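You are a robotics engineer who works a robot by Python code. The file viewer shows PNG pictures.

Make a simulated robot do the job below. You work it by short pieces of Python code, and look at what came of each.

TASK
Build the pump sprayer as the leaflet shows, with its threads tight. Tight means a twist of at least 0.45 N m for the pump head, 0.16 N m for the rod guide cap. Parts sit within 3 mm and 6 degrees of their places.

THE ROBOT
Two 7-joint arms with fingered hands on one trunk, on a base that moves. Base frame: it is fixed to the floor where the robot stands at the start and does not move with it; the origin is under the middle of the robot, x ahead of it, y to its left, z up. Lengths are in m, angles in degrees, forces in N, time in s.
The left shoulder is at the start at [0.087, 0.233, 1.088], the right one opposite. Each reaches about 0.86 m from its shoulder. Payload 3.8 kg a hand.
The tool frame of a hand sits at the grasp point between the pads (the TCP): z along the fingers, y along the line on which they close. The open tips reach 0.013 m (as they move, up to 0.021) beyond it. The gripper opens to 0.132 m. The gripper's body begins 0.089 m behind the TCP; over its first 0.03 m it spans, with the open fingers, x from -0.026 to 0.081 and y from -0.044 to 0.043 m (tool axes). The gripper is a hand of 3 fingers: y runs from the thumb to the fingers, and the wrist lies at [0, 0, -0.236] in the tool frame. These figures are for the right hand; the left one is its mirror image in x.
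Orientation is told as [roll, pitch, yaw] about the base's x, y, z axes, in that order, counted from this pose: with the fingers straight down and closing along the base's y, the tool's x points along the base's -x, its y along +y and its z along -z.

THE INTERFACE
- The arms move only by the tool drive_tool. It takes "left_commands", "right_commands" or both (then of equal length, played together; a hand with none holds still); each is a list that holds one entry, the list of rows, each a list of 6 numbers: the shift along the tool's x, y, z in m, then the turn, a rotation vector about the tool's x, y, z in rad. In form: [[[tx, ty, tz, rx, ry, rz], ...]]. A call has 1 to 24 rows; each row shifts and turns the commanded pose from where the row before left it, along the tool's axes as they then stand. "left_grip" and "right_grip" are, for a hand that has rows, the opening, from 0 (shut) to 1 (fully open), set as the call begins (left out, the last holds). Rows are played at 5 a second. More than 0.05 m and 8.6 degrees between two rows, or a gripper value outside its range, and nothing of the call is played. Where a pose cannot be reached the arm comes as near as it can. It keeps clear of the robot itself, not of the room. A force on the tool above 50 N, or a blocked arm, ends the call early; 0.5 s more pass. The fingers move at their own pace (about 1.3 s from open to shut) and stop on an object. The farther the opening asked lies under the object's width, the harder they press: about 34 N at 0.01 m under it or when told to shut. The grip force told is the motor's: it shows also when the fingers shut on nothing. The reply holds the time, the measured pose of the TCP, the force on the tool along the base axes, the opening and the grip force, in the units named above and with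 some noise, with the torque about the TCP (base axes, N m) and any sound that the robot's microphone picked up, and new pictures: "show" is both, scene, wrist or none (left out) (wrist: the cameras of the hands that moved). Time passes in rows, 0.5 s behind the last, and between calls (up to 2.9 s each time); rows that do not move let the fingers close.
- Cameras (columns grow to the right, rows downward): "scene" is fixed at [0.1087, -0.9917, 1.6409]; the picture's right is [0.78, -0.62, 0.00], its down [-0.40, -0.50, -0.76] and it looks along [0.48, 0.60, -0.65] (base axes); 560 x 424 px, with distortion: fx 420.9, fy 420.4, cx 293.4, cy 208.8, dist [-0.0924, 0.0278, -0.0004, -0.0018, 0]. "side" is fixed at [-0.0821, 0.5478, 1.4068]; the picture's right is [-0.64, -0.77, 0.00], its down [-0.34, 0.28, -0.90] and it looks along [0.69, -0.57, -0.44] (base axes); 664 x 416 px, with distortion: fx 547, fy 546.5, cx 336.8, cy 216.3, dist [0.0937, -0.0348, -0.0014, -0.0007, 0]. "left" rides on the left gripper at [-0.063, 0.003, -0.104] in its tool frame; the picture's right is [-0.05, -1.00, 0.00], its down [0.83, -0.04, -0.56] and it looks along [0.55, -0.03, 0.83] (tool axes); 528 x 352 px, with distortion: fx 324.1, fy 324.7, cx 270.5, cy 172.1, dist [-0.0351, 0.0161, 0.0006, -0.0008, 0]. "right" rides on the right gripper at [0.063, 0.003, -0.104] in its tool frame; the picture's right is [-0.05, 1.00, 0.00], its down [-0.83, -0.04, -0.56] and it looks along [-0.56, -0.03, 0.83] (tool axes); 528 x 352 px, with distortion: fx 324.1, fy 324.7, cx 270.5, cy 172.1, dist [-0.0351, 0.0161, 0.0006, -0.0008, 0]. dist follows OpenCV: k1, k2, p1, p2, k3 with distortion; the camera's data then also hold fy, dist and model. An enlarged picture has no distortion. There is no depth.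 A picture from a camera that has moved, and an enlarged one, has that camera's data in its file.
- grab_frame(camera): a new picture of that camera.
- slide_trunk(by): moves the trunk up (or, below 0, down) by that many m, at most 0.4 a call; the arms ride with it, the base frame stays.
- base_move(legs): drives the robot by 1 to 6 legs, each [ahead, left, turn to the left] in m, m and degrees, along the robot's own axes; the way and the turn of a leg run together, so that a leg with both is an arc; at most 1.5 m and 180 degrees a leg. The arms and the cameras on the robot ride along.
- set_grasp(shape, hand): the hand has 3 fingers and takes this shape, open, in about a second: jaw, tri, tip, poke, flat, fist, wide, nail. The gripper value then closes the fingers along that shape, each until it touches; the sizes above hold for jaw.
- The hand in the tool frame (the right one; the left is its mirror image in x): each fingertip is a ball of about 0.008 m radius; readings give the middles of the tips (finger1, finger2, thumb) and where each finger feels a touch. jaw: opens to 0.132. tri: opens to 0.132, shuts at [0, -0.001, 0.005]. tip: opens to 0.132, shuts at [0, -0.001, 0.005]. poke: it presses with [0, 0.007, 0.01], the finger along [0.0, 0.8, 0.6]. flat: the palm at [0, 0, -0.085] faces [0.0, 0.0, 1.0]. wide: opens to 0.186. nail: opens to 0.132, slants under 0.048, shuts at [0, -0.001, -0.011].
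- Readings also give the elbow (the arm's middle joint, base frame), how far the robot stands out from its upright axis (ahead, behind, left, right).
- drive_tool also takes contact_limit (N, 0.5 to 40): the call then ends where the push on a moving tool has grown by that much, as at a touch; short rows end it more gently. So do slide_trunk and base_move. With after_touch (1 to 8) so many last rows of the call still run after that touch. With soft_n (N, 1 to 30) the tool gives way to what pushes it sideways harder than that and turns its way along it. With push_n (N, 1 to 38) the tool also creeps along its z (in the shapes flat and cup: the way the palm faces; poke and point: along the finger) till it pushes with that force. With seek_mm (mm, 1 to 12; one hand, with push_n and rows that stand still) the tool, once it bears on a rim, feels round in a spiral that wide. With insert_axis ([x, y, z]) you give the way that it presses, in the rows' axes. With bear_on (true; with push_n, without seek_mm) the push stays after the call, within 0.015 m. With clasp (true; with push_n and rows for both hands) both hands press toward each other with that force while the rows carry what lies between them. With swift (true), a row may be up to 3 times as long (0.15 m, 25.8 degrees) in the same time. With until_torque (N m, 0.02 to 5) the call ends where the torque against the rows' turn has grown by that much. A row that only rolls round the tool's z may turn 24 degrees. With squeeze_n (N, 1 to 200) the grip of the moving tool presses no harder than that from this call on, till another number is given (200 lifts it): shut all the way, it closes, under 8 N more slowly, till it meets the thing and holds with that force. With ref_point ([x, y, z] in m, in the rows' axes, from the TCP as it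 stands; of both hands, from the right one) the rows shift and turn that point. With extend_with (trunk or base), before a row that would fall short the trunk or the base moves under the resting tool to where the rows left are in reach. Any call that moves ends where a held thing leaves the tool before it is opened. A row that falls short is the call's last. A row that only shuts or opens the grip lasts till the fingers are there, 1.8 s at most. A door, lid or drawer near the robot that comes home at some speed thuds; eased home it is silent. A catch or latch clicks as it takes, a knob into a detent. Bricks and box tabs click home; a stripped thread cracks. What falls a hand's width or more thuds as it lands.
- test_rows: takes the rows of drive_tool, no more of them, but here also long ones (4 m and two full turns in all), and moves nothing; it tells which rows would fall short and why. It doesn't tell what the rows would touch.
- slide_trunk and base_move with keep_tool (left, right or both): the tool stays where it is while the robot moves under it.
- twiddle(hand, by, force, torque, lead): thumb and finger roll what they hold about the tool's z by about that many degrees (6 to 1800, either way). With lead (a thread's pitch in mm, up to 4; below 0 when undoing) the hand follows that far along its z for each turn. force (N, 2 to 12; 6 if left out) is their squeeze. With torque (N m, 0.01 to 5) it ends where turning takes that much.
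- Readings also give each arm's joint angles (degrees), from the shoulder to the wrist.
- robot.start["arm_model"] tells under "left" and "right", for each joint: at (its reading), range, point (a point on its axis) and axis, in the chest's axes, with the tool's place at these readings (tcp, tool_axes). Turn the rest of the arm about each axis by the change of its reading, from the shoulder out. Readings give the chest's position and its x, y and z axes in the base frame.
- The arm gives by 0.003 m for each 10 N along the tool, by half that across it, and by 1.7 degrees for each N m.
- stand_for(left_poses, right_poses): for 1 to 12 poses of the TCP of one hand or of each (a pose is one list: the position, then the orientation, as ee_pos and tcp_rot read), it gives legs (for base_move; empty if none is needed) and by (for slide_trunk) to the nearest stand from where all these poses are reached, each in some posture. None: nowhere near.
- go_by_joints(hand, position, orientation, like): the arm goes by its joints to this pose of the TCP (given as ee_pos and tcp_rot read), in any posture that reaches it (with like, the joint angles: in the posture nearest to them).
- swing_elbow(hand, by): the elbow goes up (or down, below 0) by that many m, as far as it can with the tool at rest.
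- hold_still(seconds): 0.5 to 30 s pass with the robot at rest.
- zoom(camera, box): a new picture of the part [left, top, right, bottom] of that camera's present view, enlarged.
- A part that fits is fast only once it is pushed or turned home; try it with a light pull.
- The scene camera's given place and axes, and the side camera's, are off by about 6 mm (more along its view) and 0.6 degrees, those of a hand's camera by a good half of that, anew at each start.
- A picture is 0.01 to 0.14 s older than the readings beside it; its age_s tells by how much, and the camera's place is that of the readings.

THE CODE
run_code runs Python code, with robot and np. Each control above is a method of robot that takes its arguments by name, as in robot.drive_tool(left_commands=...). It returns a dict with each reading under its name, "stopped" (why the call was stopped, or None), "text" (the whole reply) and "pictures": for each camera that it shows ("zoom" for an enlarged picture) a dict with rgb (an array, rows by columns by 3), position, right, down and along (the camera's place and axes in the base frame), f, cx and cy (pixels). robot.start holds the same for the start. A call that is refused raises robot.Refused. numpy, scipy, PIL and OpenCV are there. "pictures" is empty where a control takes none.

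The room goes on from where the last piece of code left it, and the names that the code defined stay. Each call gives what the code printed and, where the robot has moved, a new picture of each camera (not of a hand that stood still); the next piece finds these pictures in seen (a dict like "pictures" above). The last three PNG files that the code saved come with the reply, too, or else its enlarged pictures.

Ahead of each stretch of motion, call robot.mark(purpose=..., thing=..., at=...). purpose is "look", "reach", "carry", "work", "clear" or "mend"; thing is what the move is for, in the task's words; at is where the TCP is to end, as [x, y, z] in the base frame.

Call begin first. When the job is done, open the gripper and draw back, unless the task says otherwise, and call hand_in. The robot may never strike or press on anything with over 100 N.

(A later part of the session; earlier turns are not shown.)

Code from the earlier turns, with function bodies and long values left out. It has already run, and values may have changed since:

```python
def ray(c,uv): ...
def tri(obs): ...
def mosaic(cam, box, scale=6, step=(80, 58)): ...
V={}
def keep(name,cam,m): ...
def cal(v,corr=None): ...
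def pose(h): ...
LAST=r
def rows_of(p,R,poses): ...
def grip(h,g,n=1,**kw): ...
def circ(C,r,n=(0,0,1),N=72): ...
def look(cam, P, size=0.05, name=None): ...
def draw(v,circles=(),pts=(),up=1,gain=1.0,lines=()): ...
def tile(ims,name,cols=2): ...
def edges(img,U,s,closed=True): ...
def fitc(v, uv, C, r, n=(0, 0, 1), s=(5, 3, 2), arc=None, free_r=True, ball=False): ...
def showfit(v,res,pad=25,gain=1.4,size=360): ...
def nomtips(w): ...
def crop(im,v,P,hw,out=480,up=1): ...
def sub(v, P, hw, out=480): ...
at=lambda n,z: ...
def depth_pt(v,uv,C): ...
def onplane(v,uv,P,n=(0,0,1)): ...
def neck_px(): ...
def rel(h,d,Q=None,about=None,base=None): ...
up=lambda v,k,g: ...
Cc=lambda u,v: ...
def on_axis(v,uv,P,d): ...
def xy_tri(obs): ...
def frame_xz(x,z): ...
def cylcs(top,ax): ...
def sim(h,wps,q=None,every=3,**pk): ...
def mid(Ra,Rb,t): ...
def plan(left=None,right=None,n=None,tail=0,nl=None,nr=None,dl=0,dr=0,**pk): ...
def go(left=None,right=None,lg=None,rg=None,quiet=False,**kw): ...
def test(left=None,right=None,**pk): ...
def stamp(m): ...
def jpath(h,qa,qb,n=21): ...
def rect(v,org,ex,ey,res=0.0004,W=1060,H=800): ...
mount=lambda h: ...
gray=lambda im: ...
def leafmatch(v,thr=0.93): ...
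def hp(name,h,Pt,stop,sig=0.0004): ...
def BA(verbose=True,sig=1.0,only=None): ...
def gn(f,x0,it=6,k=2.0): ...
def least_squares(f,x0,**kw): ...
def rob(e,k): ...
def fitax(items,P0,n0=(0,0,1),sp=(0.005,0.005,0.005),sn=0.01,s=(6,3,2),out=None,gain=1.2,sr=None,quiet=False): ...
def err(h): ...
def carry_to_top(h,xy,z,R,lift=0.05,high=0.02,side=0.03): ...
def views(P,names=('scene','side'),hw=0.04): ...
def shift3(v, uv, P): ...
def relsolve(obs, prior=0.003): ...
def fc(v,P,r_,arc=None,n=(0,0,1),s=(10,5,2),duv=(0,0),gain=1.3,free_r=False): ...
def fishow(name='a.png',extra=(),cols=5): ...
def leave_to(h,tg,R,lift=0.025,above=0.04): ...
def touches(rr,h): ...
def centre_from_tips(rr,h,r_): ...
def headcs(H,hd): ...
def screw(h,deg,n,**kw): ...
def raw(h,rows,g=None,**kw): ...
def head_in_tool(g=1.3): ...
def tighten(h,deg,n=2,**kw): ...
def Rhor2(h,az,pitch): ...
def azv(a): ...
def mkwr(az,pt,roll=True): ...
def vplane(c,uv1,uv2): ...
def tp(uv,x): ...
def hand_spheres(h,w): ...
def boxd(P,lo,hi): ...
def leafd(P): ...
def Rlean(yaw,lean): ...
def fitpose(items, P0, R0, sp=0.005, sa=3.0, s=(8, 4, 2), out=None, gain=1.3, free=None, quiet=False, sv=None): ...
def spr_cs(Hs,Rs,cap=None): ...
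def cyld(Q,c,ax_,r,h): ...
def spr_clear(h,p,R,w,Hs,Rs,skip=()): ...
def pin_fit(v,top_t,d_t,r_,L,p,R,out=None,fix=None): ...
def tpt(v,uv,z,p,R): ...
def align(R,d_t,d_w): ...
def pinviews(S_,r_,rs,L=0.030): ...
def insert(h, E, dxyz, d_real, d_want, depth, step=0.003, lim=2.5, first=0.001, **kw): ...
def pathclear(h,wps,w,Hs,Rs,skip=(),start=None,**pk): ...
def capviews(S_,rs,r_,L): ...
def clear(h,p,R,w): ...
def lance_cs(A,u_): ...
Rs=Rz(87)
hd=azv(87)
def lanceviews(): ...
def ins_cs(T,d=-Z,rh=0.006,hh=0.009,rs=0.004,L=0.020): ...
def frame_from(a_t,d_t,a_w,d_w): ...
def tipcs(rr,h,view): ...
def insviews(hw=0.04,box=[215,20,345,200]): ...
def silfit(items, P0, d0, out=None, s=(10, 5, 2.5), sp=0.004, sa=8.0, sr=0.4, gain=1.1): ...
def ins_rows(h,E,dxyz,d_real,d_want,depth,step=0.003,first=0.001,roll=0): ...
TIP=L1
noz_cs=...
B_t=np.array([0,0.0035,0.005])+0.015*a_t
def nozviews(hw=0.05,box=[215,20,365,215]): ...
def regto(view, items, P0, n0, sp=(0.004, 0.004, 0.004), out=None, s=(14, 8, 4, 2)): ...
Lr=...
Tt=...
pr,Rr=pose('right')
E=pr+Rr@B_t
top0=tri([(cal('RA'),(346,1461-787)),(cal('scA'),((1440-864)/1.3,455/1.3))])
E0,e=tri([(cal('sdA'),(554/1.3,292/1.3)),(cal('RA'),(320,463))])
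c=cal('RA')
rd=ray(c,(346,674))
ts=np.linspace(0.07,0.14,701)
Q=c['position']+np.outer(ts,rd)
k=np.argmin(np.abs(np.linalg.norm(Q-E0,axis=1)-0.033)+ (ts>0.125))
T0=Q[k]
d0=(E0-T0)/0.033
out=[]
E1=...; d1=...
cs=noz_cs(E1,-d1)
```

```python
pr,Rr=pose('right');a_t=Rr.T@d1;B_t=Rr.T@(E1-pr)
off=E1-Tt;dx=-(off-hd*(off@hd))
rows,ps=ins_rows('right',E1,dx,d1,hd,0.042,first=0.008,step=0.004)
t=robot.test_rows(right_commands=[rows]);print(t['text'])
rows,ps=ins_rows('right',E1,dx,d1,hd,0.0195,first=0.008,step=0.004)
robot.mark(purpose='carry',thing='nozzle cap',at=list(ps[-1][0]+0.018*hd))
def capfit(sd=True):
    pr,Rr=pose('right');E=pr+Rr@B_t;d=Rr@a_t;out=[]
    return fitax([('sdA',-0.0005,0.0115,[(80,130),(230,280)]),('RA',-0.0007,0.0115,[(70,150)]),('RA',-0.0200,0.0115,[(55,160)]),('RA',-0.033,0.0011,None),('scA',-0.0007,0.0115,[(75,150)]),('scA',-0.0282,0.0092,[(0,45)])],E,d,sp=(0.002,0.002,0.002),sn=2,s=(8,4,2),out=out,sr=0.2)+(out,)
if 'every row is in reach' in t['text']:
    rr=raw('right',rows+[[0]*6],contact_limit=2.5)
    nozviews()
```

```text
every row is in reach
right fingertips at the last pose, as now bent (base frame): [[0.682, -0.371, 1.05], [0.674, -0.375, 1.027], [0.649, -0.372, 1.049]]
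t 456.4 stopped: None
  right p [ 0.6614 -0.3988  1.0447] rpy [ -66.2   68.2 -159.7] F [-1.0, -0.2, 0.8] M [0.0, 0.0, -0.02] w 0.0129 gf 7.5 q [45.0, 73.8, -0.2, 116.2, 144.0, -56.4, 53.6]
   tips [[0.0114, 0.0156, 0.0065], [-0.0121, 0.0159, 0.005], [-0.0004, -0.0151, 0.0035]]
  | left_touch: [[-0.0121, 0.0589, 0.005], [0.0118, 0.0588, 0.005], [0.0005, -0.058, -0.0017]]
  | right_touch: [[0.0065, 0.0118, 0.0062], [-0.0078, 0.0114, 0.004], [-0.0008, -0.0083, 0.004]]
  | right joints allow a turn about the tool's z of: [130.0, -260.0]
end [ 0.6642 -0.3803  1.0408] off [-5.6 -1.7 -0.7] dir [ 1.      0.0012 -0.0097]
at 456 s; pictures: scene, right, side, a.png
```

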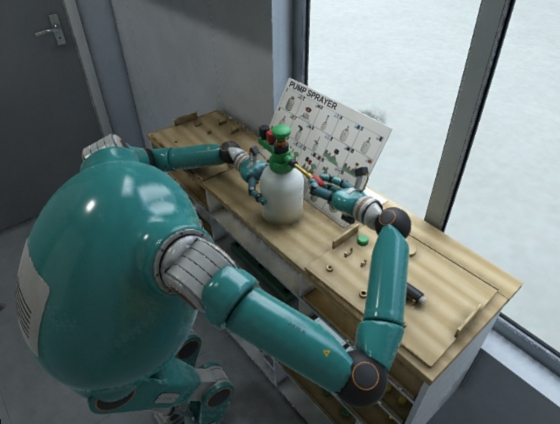

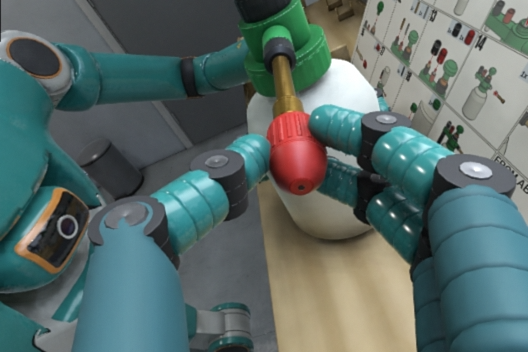

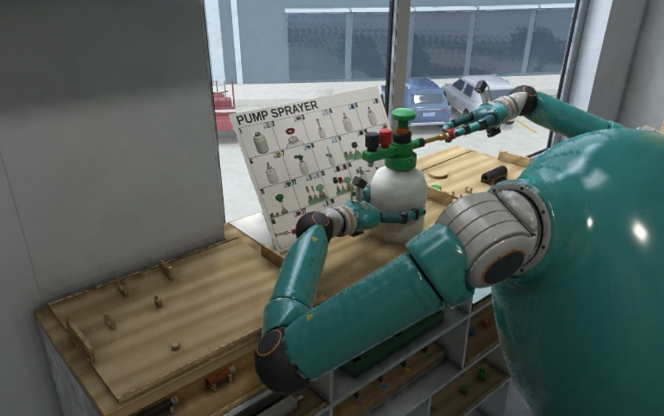

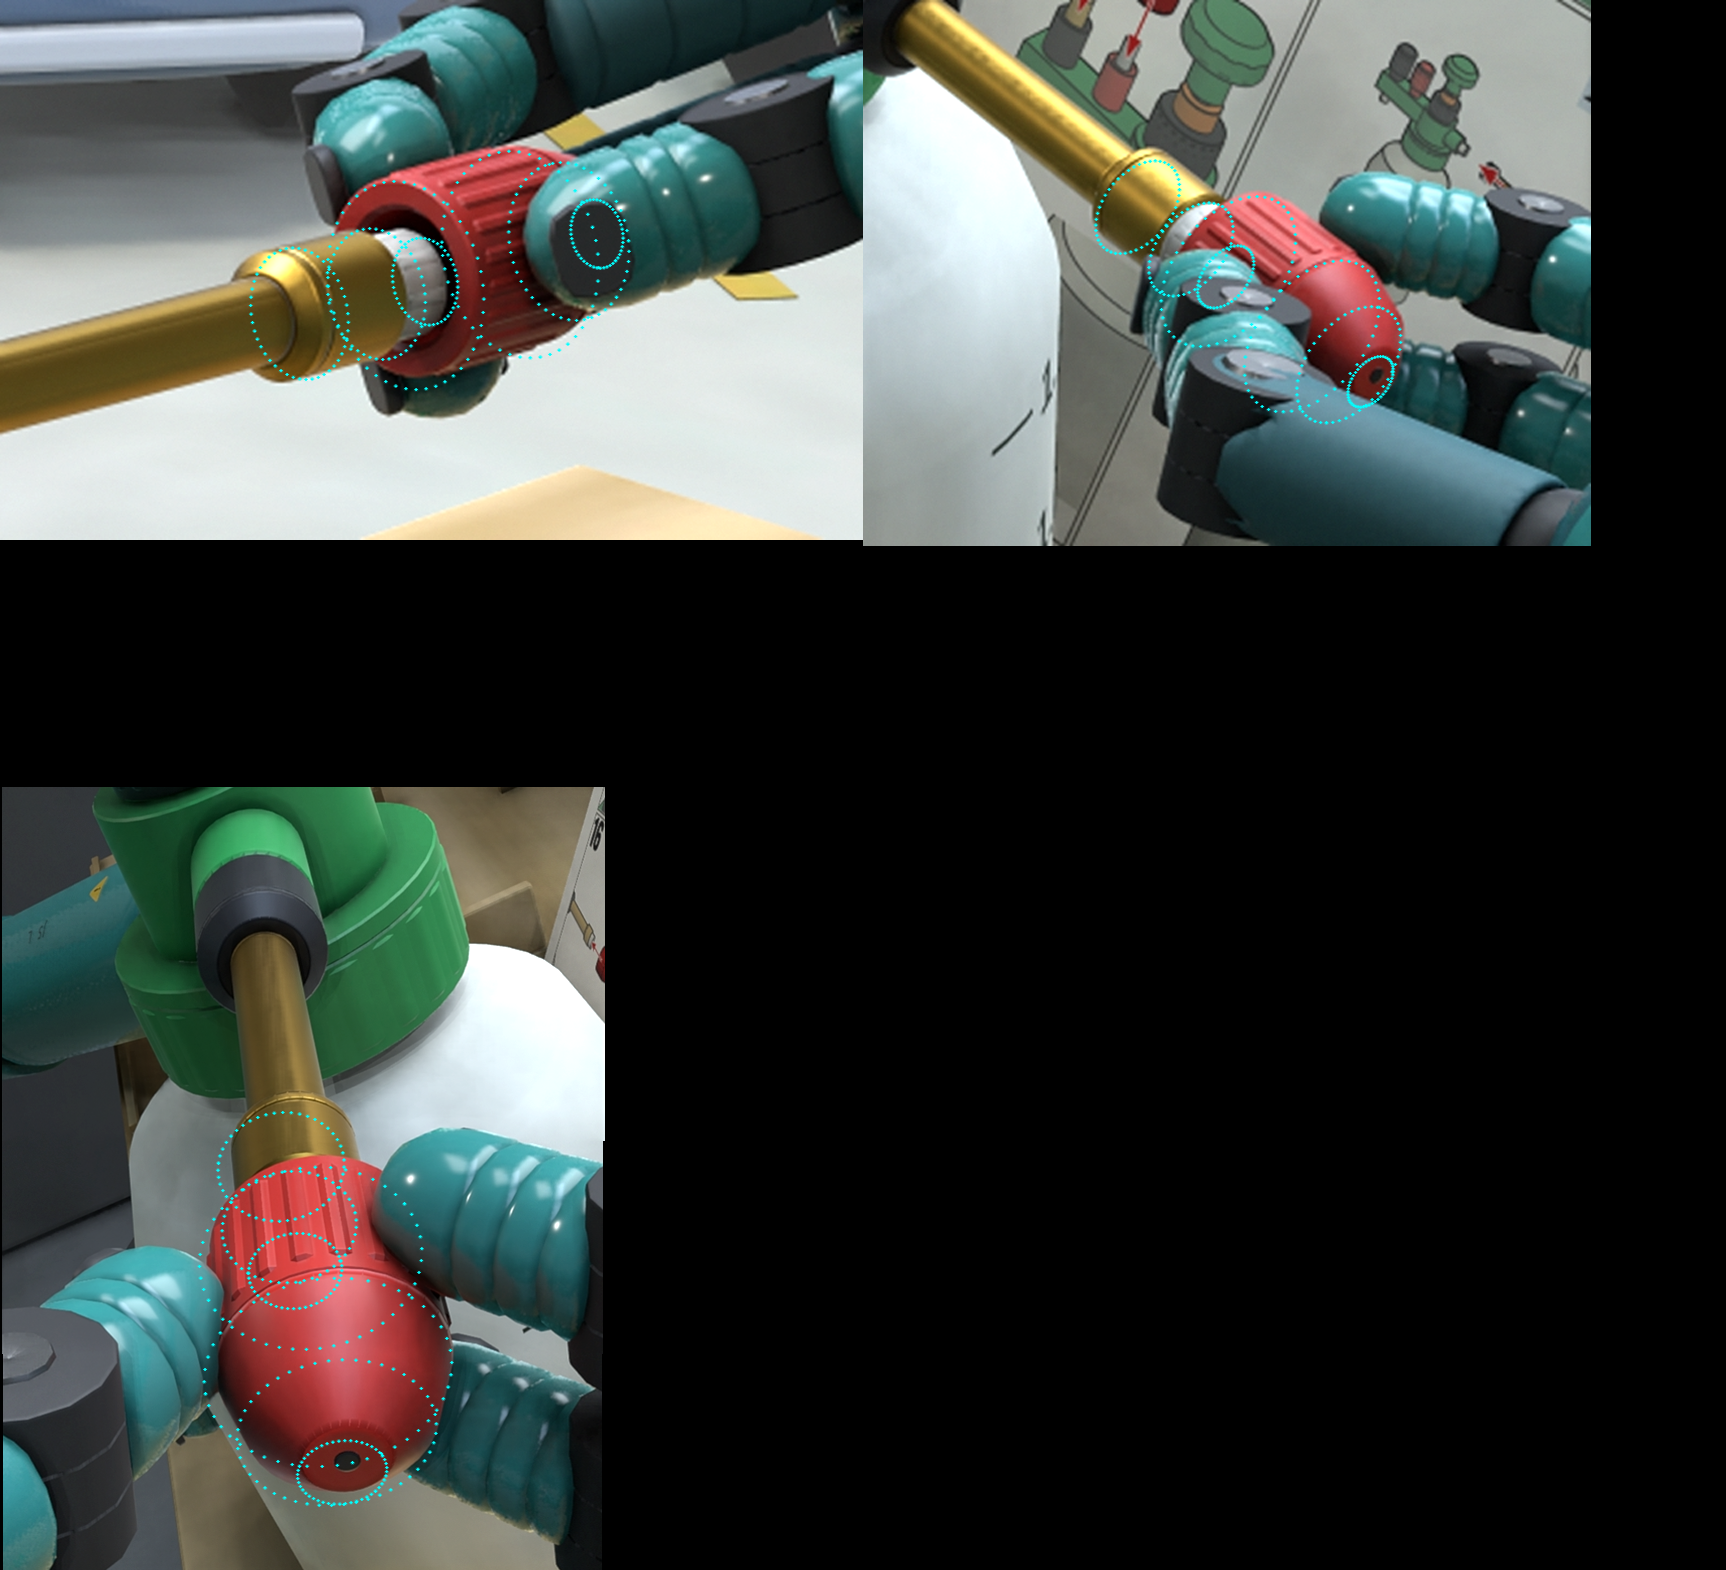

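```python
pr,Rr=pose('right');E=pr+Rr@B_t;d=Rr@a_t;out=[]
E1,d1=fitax([('sdA',-0.0005,0.0115,[(85,135),(235,275)]),('sdA',-0.0008,0.0079,[(-30,120)]),('scA',-0.0007,0.0115,[(75,140)]),('scA',-0.0282,0.0092,[(0,45)]),('scA',-0.033,0.0011,None)],E+np.array([0.0003,0,0.001]),hd,sp=(0.002,0.002,0.002),sn=2,s=(6,4,2),out=out,sr=0.1)
print(Rs.T@(E1-Tt)*1000,Rs.T@d1, Rs.T@(E1-Lr)*1000)
# hand view: lateral offset of the cap from the lance's plane
c=cal('RA');
La,da=silfit([('RA',0.006,0.012,0.0075,(1,-1)),('RA',0.025,0.06,0.005,(1,-1))],Lr+np.array([0.001,0,0]),hd,out=out,s=(14,8,4),sa=1.0)
Ea,dd=fitax([('RA',-0.0007,0.0115,[(70,150)]),('RA',-0.0200,0.0115,[(55,160)]),('RA',-0.033,0.0011,None)],E+np.array([0.001,0,0.001]),d,sp=(0.002,0.0005,0.002),sn=2,s=(8,4,2),out=out,sr=0.2)
w=c['position']-La;w-=hd*(w@hd);w/=np.linalg.norm(w);n=np.cross(hd,w);print('n',n,'lateral',(Ea-La)@n*1000,dd@n-da@n)
tile(out,'a.png',4)
```

```text
fit [ 0.6644 -0.3806  1.0418] axis [ 0.0369  0.9993 -0.007 ] tilt 1.0 err [0.34, 0.33, 0.03, 0.45, 0.24] ('dr', array([-0.02, -0.01,  0.01, -0.02,  0.03]))
[ 1.4331 -0.4571  0.2713] [ 0.9999  0.0154 -0.007 ] [-5.8581  0.3593  0.9026]
axis [ 0.6646 -0.3747  1.0412] [0.0518 0.9986 0.0053] dr [ 0.03 -0.02] err [-0.2, -0.2, -0.0, 0.2]
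fit [ 0.6654 -0.3803  1.0421] axis [ 0.0582  0.9983 -0.008 ] tilt 0.4 err [0.17, 0.25, 0.24] ('dr', array([0.01, 0.  , 0.09]))
n [ 0.9724 -0.051  -0.2275] lateral 0.8408933388508677 0.009247503355299941
at 456 s; pictures: a.png
```

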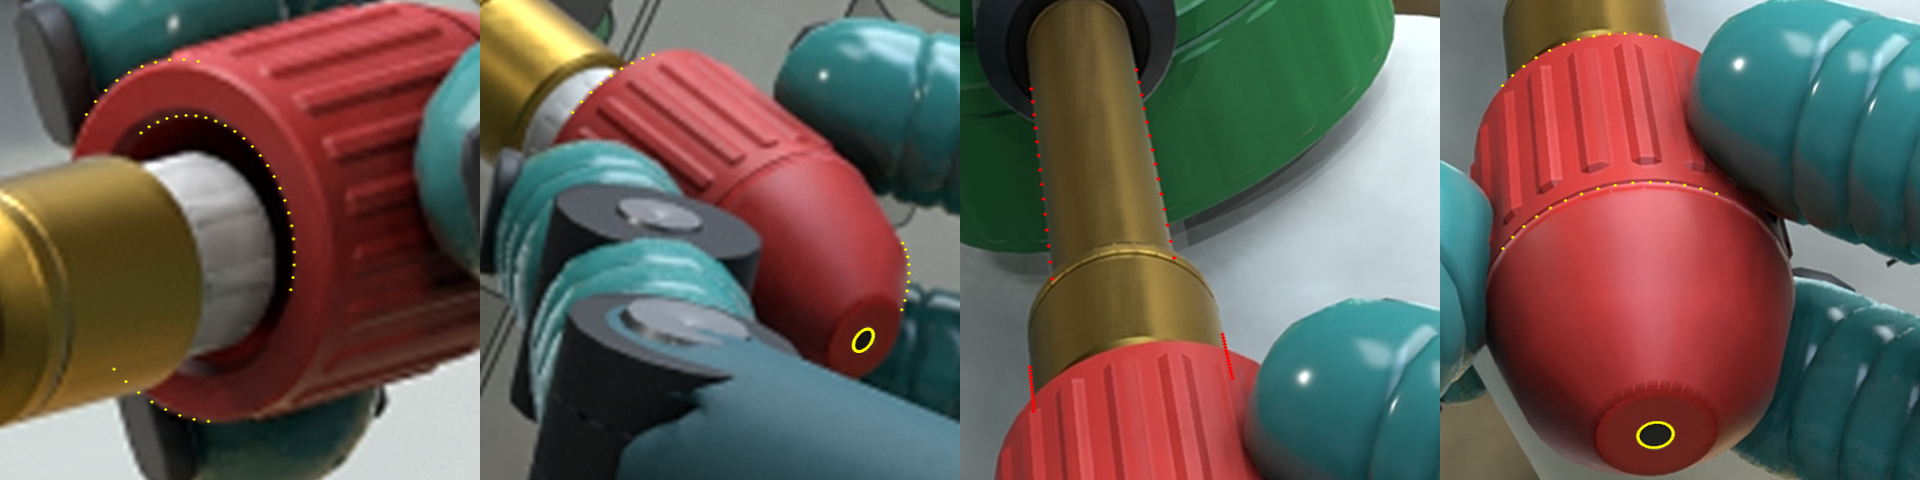

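```python
robot.mark(purpose='work',thing='nozzle cap',at=list(pose('right')[0]+0.019*hd))
rr=insert('right',E1,[-0.0007,0,-0.0004],hd,hd,0.026,step=0.003,lim=6.0,first=0.002)
nozviews()
```

```text
t 458.5 stopped: stopped in row 8 (right hand): the force on the tool changed by as much as was asked; the commanded pose now lies on the row's line, as far along as the tool got
  right p [ 0.6611 -0.3827  1.0444] rpy [ -66.9   68.1 -160.3] F [-0.8, -1.7, 0.4] M [-0.01, 0.01, -0.02] w 0.0131 gf 9.9 q [47.6, 73.2, -3.0, 117.5, 142.3, -54.0, 55.4]
   tips [[0.0122, 0.0154, 0.0047], [-0.0121, 0.0159, 0.005], [-0.0004, -0.0151, 0.0035]]
  | left_touch: [[-0.0122, 0.059, 0.0049], [0.0116, 0.059, 0.0048], [0.0002, -0.0578, -0.0026]]
  | right_touch: [[0.0072, 0.0101, 0.0066], [-0.0081, 0.0117, 0.0034], [-0.0008, -0.0082, 0.0041]]
  | right joints allow a turn about the tool's z of: [130.0, -260.0]
  | stopped in row 8 (right hand): the force on the tool changed by as much as was asked; the commanded pose now lies on the row's line, as far along as the tool got
  went along 16.1 mm
end [ 0.6639 -0.3642  1.0406] off [10.5 -0.5 -0.9] dir [ 1.      0.0013 -0.0069]
at 459 s; pictures: scene, right, side, a.png
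```

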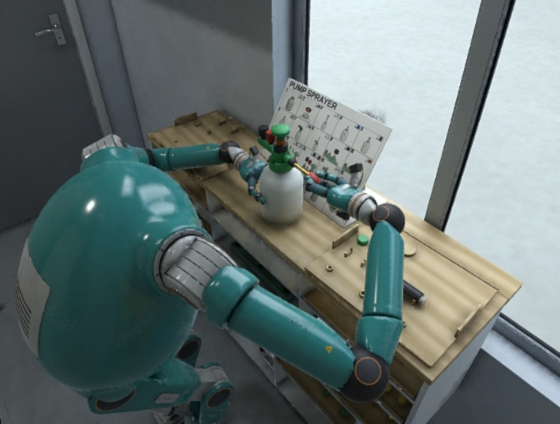

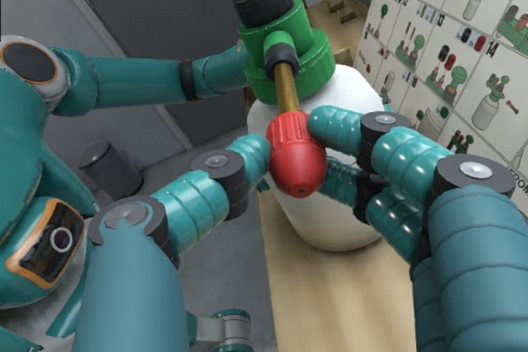

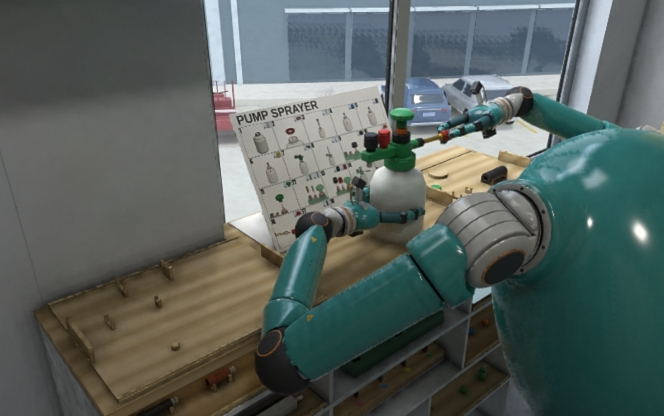

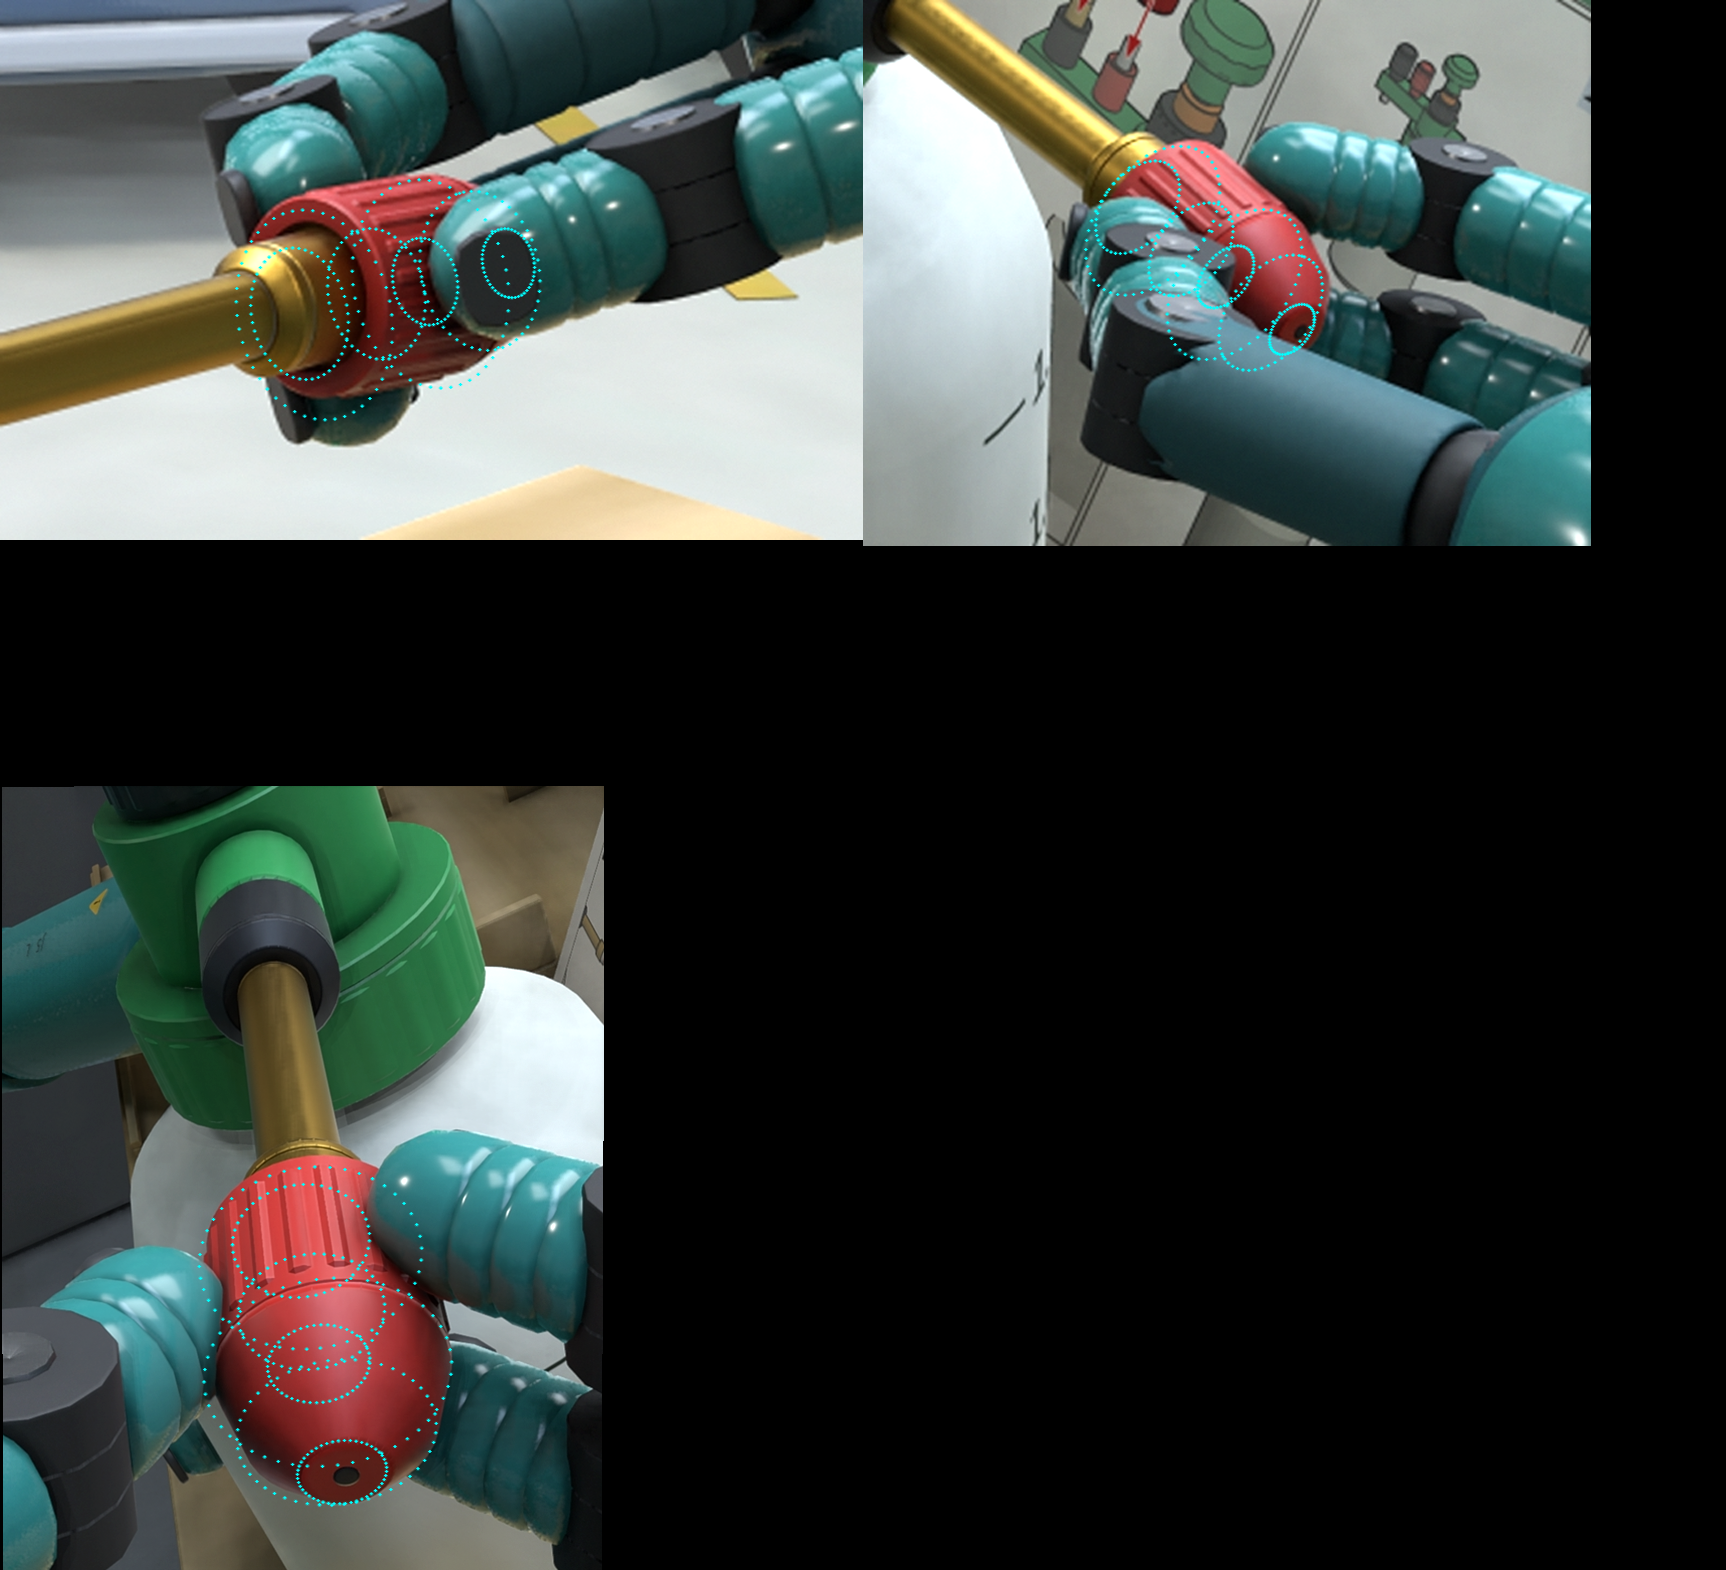

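```python
pr,Rr=pose('right')
rows=[[0.]*6]+rows_of(pr,Rr,[(pr+0.002*k*hd,Rr) for k in range(1,8)])
rr=raw('right',rows,g=0.0,squeeze_n=20,contact_limit=9)
print('went',(pose('right')[0]-pr)@hd*1000, rr['left_ft_force'])
nozviews()
```

```text
t 460.5 stopped: stopped in row 7 (right hand): the force on the tool changed by as much as was asked; the commanded pose now lies on the row's line, as far along as the tool got
  right p [ 0.6636 -0.3781  1.0476] rpy [ -67.3   68.3 -160.9] F [-0.7, -2.3, 0.5] M [0.0, 0.0, 0.01] w 0.0138 gf 19.6 q [49.0, 72.9, -4.0, 117.7, 141.7, -53.0, 56.2]
   tips [[0.0124, 0.0149, 0.0049], [-0.0124, 0.0149, 0.0053], [0.0001, -0.0146, 0.0035]]
  | left_touch: [[-0.0121, 0.0589, 0.0052], [0.0123, 0.0589, 0.0047], [-0.0001, -0.0577, -0.0025]]
  | right_touch: [[0.0069, 0.0115, 0.0064], [-0.0092, 0.0112, 0.0035], [-0.0009, -0.008, 0.0036]]
  | right joints allow a turn about the tool's z of: [130.0, -260.0]
  | stopped in row 7 (right hand): the force on the tool changed by as much as was asked; the commanded pose now lies on the row's line, as far along as the tool got
went 4.705548989060041 [-0.9, 2.3, -0.8]
end [ 0.6665 -0.3596  1.0438] off [15.2 -2.8  2.4] dir [ 1.     -0.0025 -0.0026]
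at 460 s; pictures: scene, right, side, a.png
```

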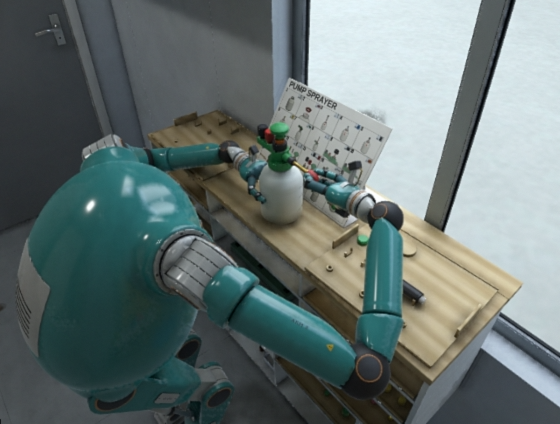

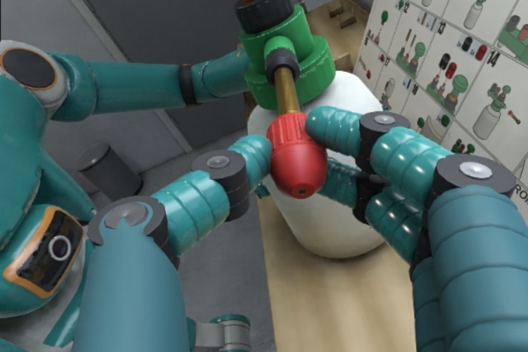

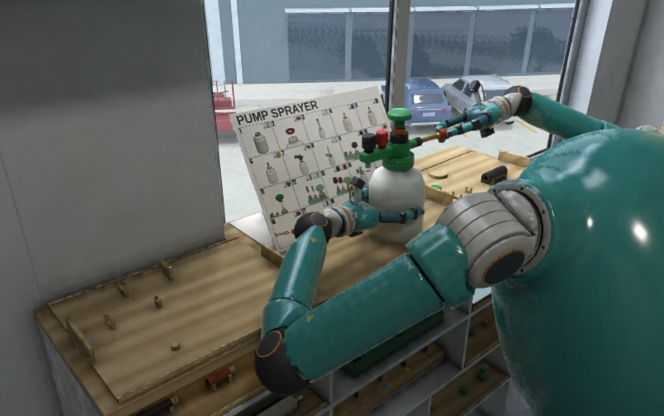

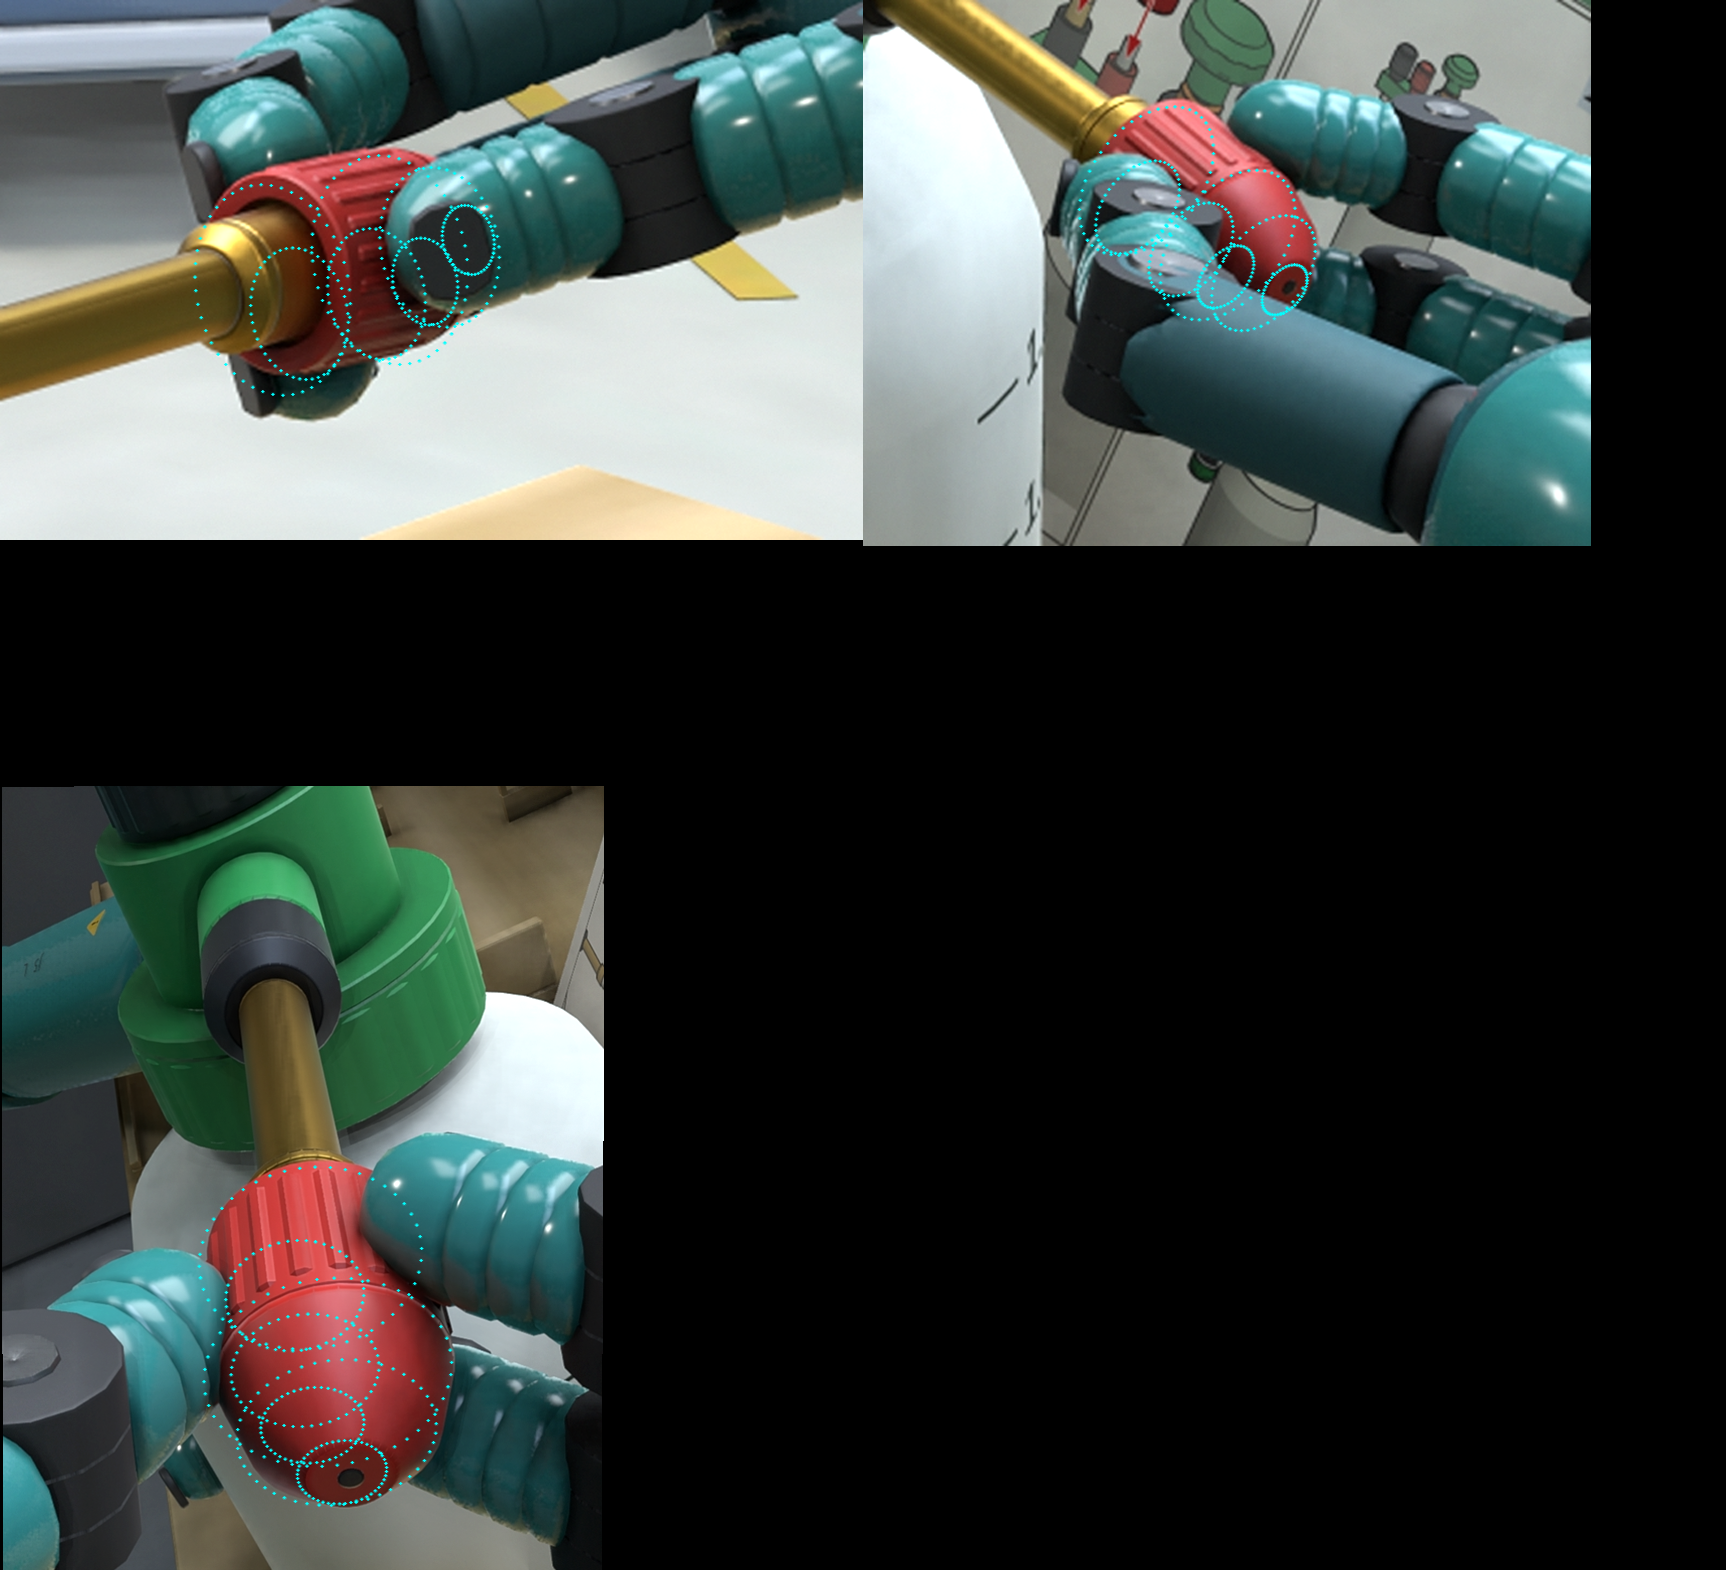

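```python
keep('RL3','right',mosaic('right',[340,0,528,200],5))
tile([draw('RL3',gain=1.5),draw('RL',gain=1.3,up=1.5)],'a.png')
im=draw('mL',gain=1.0);print(im.shape)
for k in ['mL','mT','mS2','mS','mT2','mR','mR2']: print(k,V[k]['rgb'].shape,V[k]['cam'])
```

```text
(975, 913, 3)
mL (975, 913, 3) scene
mT (1095, 1379, 3) scene
mS2 (853, 1003, 3) scene
mS (916, 1489, 3) side
mT2 (689, 1267, 3) side
mR (648, 1347, 3) right
mR2 (862, 1222, 3) right
at 460 s; pictures: a.png
```

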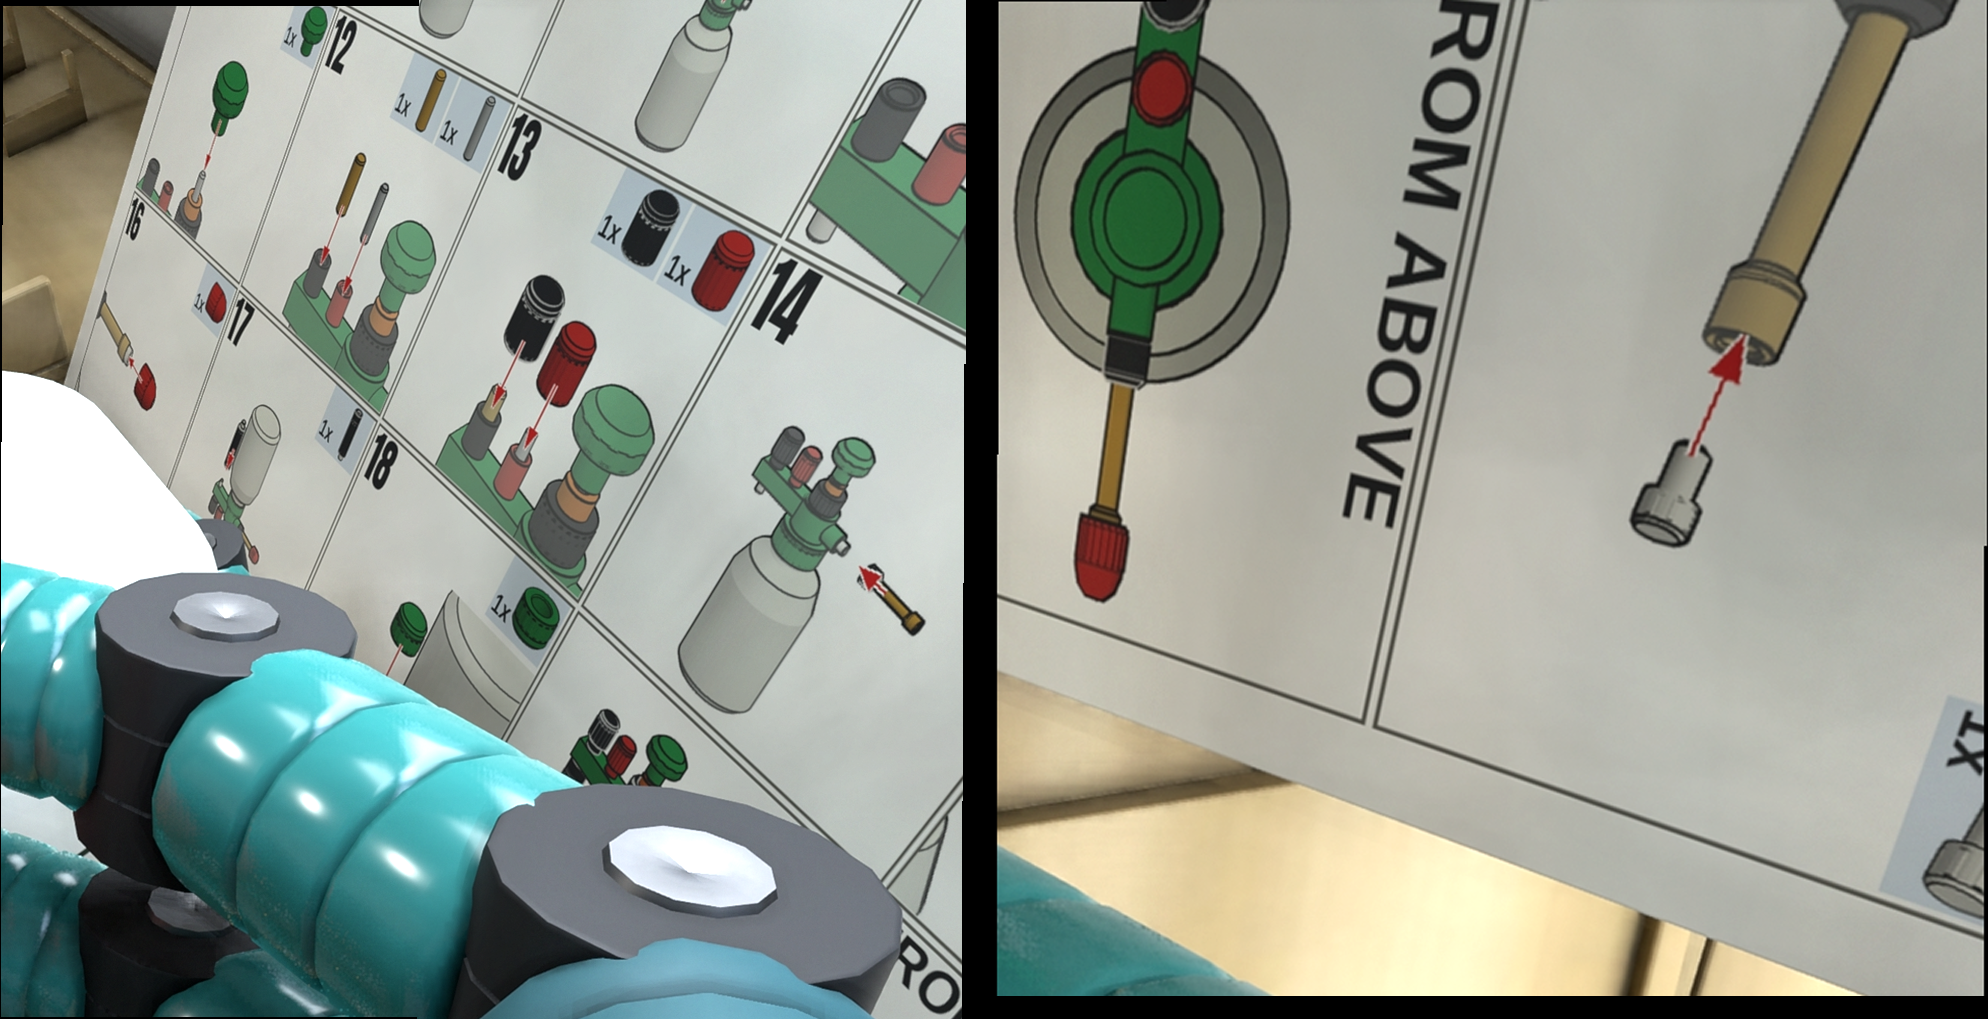

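```python
pr,Rr=pose('right');E=pr+Rr@B_t;d=Rr@a_t;out=[]
L0=Lr+np.array([0.001,0.007,0.0035])
L2,dl2=silfit([('scA',0.02,0.04,0.005,(1,-1)),('sdA',0.02,0.05,0.005,(1,-1))],L0,hd+np.array([0,0,-0.025]),out=out,sa=3,sr=0.05)
look('side',E-0.005*hd,0.028,'sdC');look('scene',E-0.005*hd,0.028,'scC')
E1,d1=fitax([('sdA',-0.0005,0.0115,[(85,135),(235,275)]),('sdA',0,0.0086,[(-60,100)]),('scA',-0.0007,0.0115,[(75,140)]),('scA',-0.0282,0.0092,[(0,45)]),('scA',-0.033,0.0011,None)],E+np.array([0.0,-0.001,0.0017]),hd+np.array([0,0,-0.02]),sp=(0.002,0.002,0.002),sn=3,s=(6,4,2),out=out,sr=0.1)
o=E1-L2;print(Rs.T@dl2,Rs.T@d1,Rs.T@(o-dl2*(o@dl2))*1000)
tile(out+[draw('sdC',gain=1.3),draw('scC',gain=1.4)],'a.png',3)
print(LAST['text'])
```

```text
axis [ 0.6667 -0.3678  1.0456] [ 0.0548  0.998  -0.0299] dr [-0.01] err [0.3, -0.3, -0.2, 0.2]
fit [ 0.6663 -0.3601  1.0459] axis [0.0423 0.9983 0.039 ] tilt 3.4 err [0.25, 0.23, 0.23, 0.49, 0.25] ('dr', array([-0.  ,  0.  ,  0.02, -0.02,  0.02]))
[ 0.9995 -0.0025 -0.0299] [0.9992 0.01   0.039 ] [0.0165 0.8817 0.4786]
time: 460.5
left_ee_pos: [0.6709, -0.2359, 0.9191]
left_tcp_rot: [-0.8, -86.3, -84.7]
left_ft_force: [-0.9, 2.3, -0.8]
left_moment: [-0.06, 0.04, 0.03]
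left_gripper_width: 0.1118
left_grip_force: 30.4
left_shape: jaw
left_fingertips: [[-0.0121, 0.0635, 0.0057], [0.0123, 0.0642, 0.0058], [0.0004, -0.0623, 0.0051]]
left_touch: [[-0.0121, 0.0589, 0.0052], [0.0123, 0.0589, 0.0047], [-0.0001, -0.0577, -0.0025]]
left_joint angles: [47.4, 54.2, -23.2, 117.1, -56.1, 40.2, -152.1]
left_elbow: [0.445, 0.2081, 0.8738]
right_ee_pos: [0.6623, -0.3797, 1.0487]
right_tcp_rot: [-67.2, 68.5, -160.5]
right_ft_force: [-0.7, -2.3, 0.5]
right_moment: [0.0, 0.0, 0.01]
right_gripper_width: 0.0138
right_grip_force: 19.6
right_shape: jaw
right_fingertips: [[0.0124, 0.0149, 0.0049], [-0.0124, 0.0149, 0.0053], [0.0001, -0.0146, 0.0035]]
right_touch: [[0.0069, 0.0115, 0.0064], [-0.0092, 0.0112, 0.0035], [-0.0009, -0.008, 0.0036]]
right_joint angles: [49.0, 72.9, -4.0, 117.7, 141.7, -53.0, 56.2]
right_elbow: [0.4341, -0.7841, 0.9737]
right joints allow a turn about the tool's z of: [130.0, -260.0]
trunk travel left (down, up): [-0.37, 0.112]
robot x, y, heading: [0.2213, -0.2574, -0.1]
stands out: [0.524, 0.28, 0.543, 0.602]
chest position: [0.2665, -0.2603, 1.0687]
chest axes: [[0.8887, 0.0015, -0.4584], [-0.0017, 1.0, 0.0001], [0.4584, 0.0007, 0.8887]]
stopped in row 7 (right hand): the force on the tool changed by as much as was asked; the commanded pose now lies on the row's line, as far along as the tool got
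at 460 s; pictures: a.png
```

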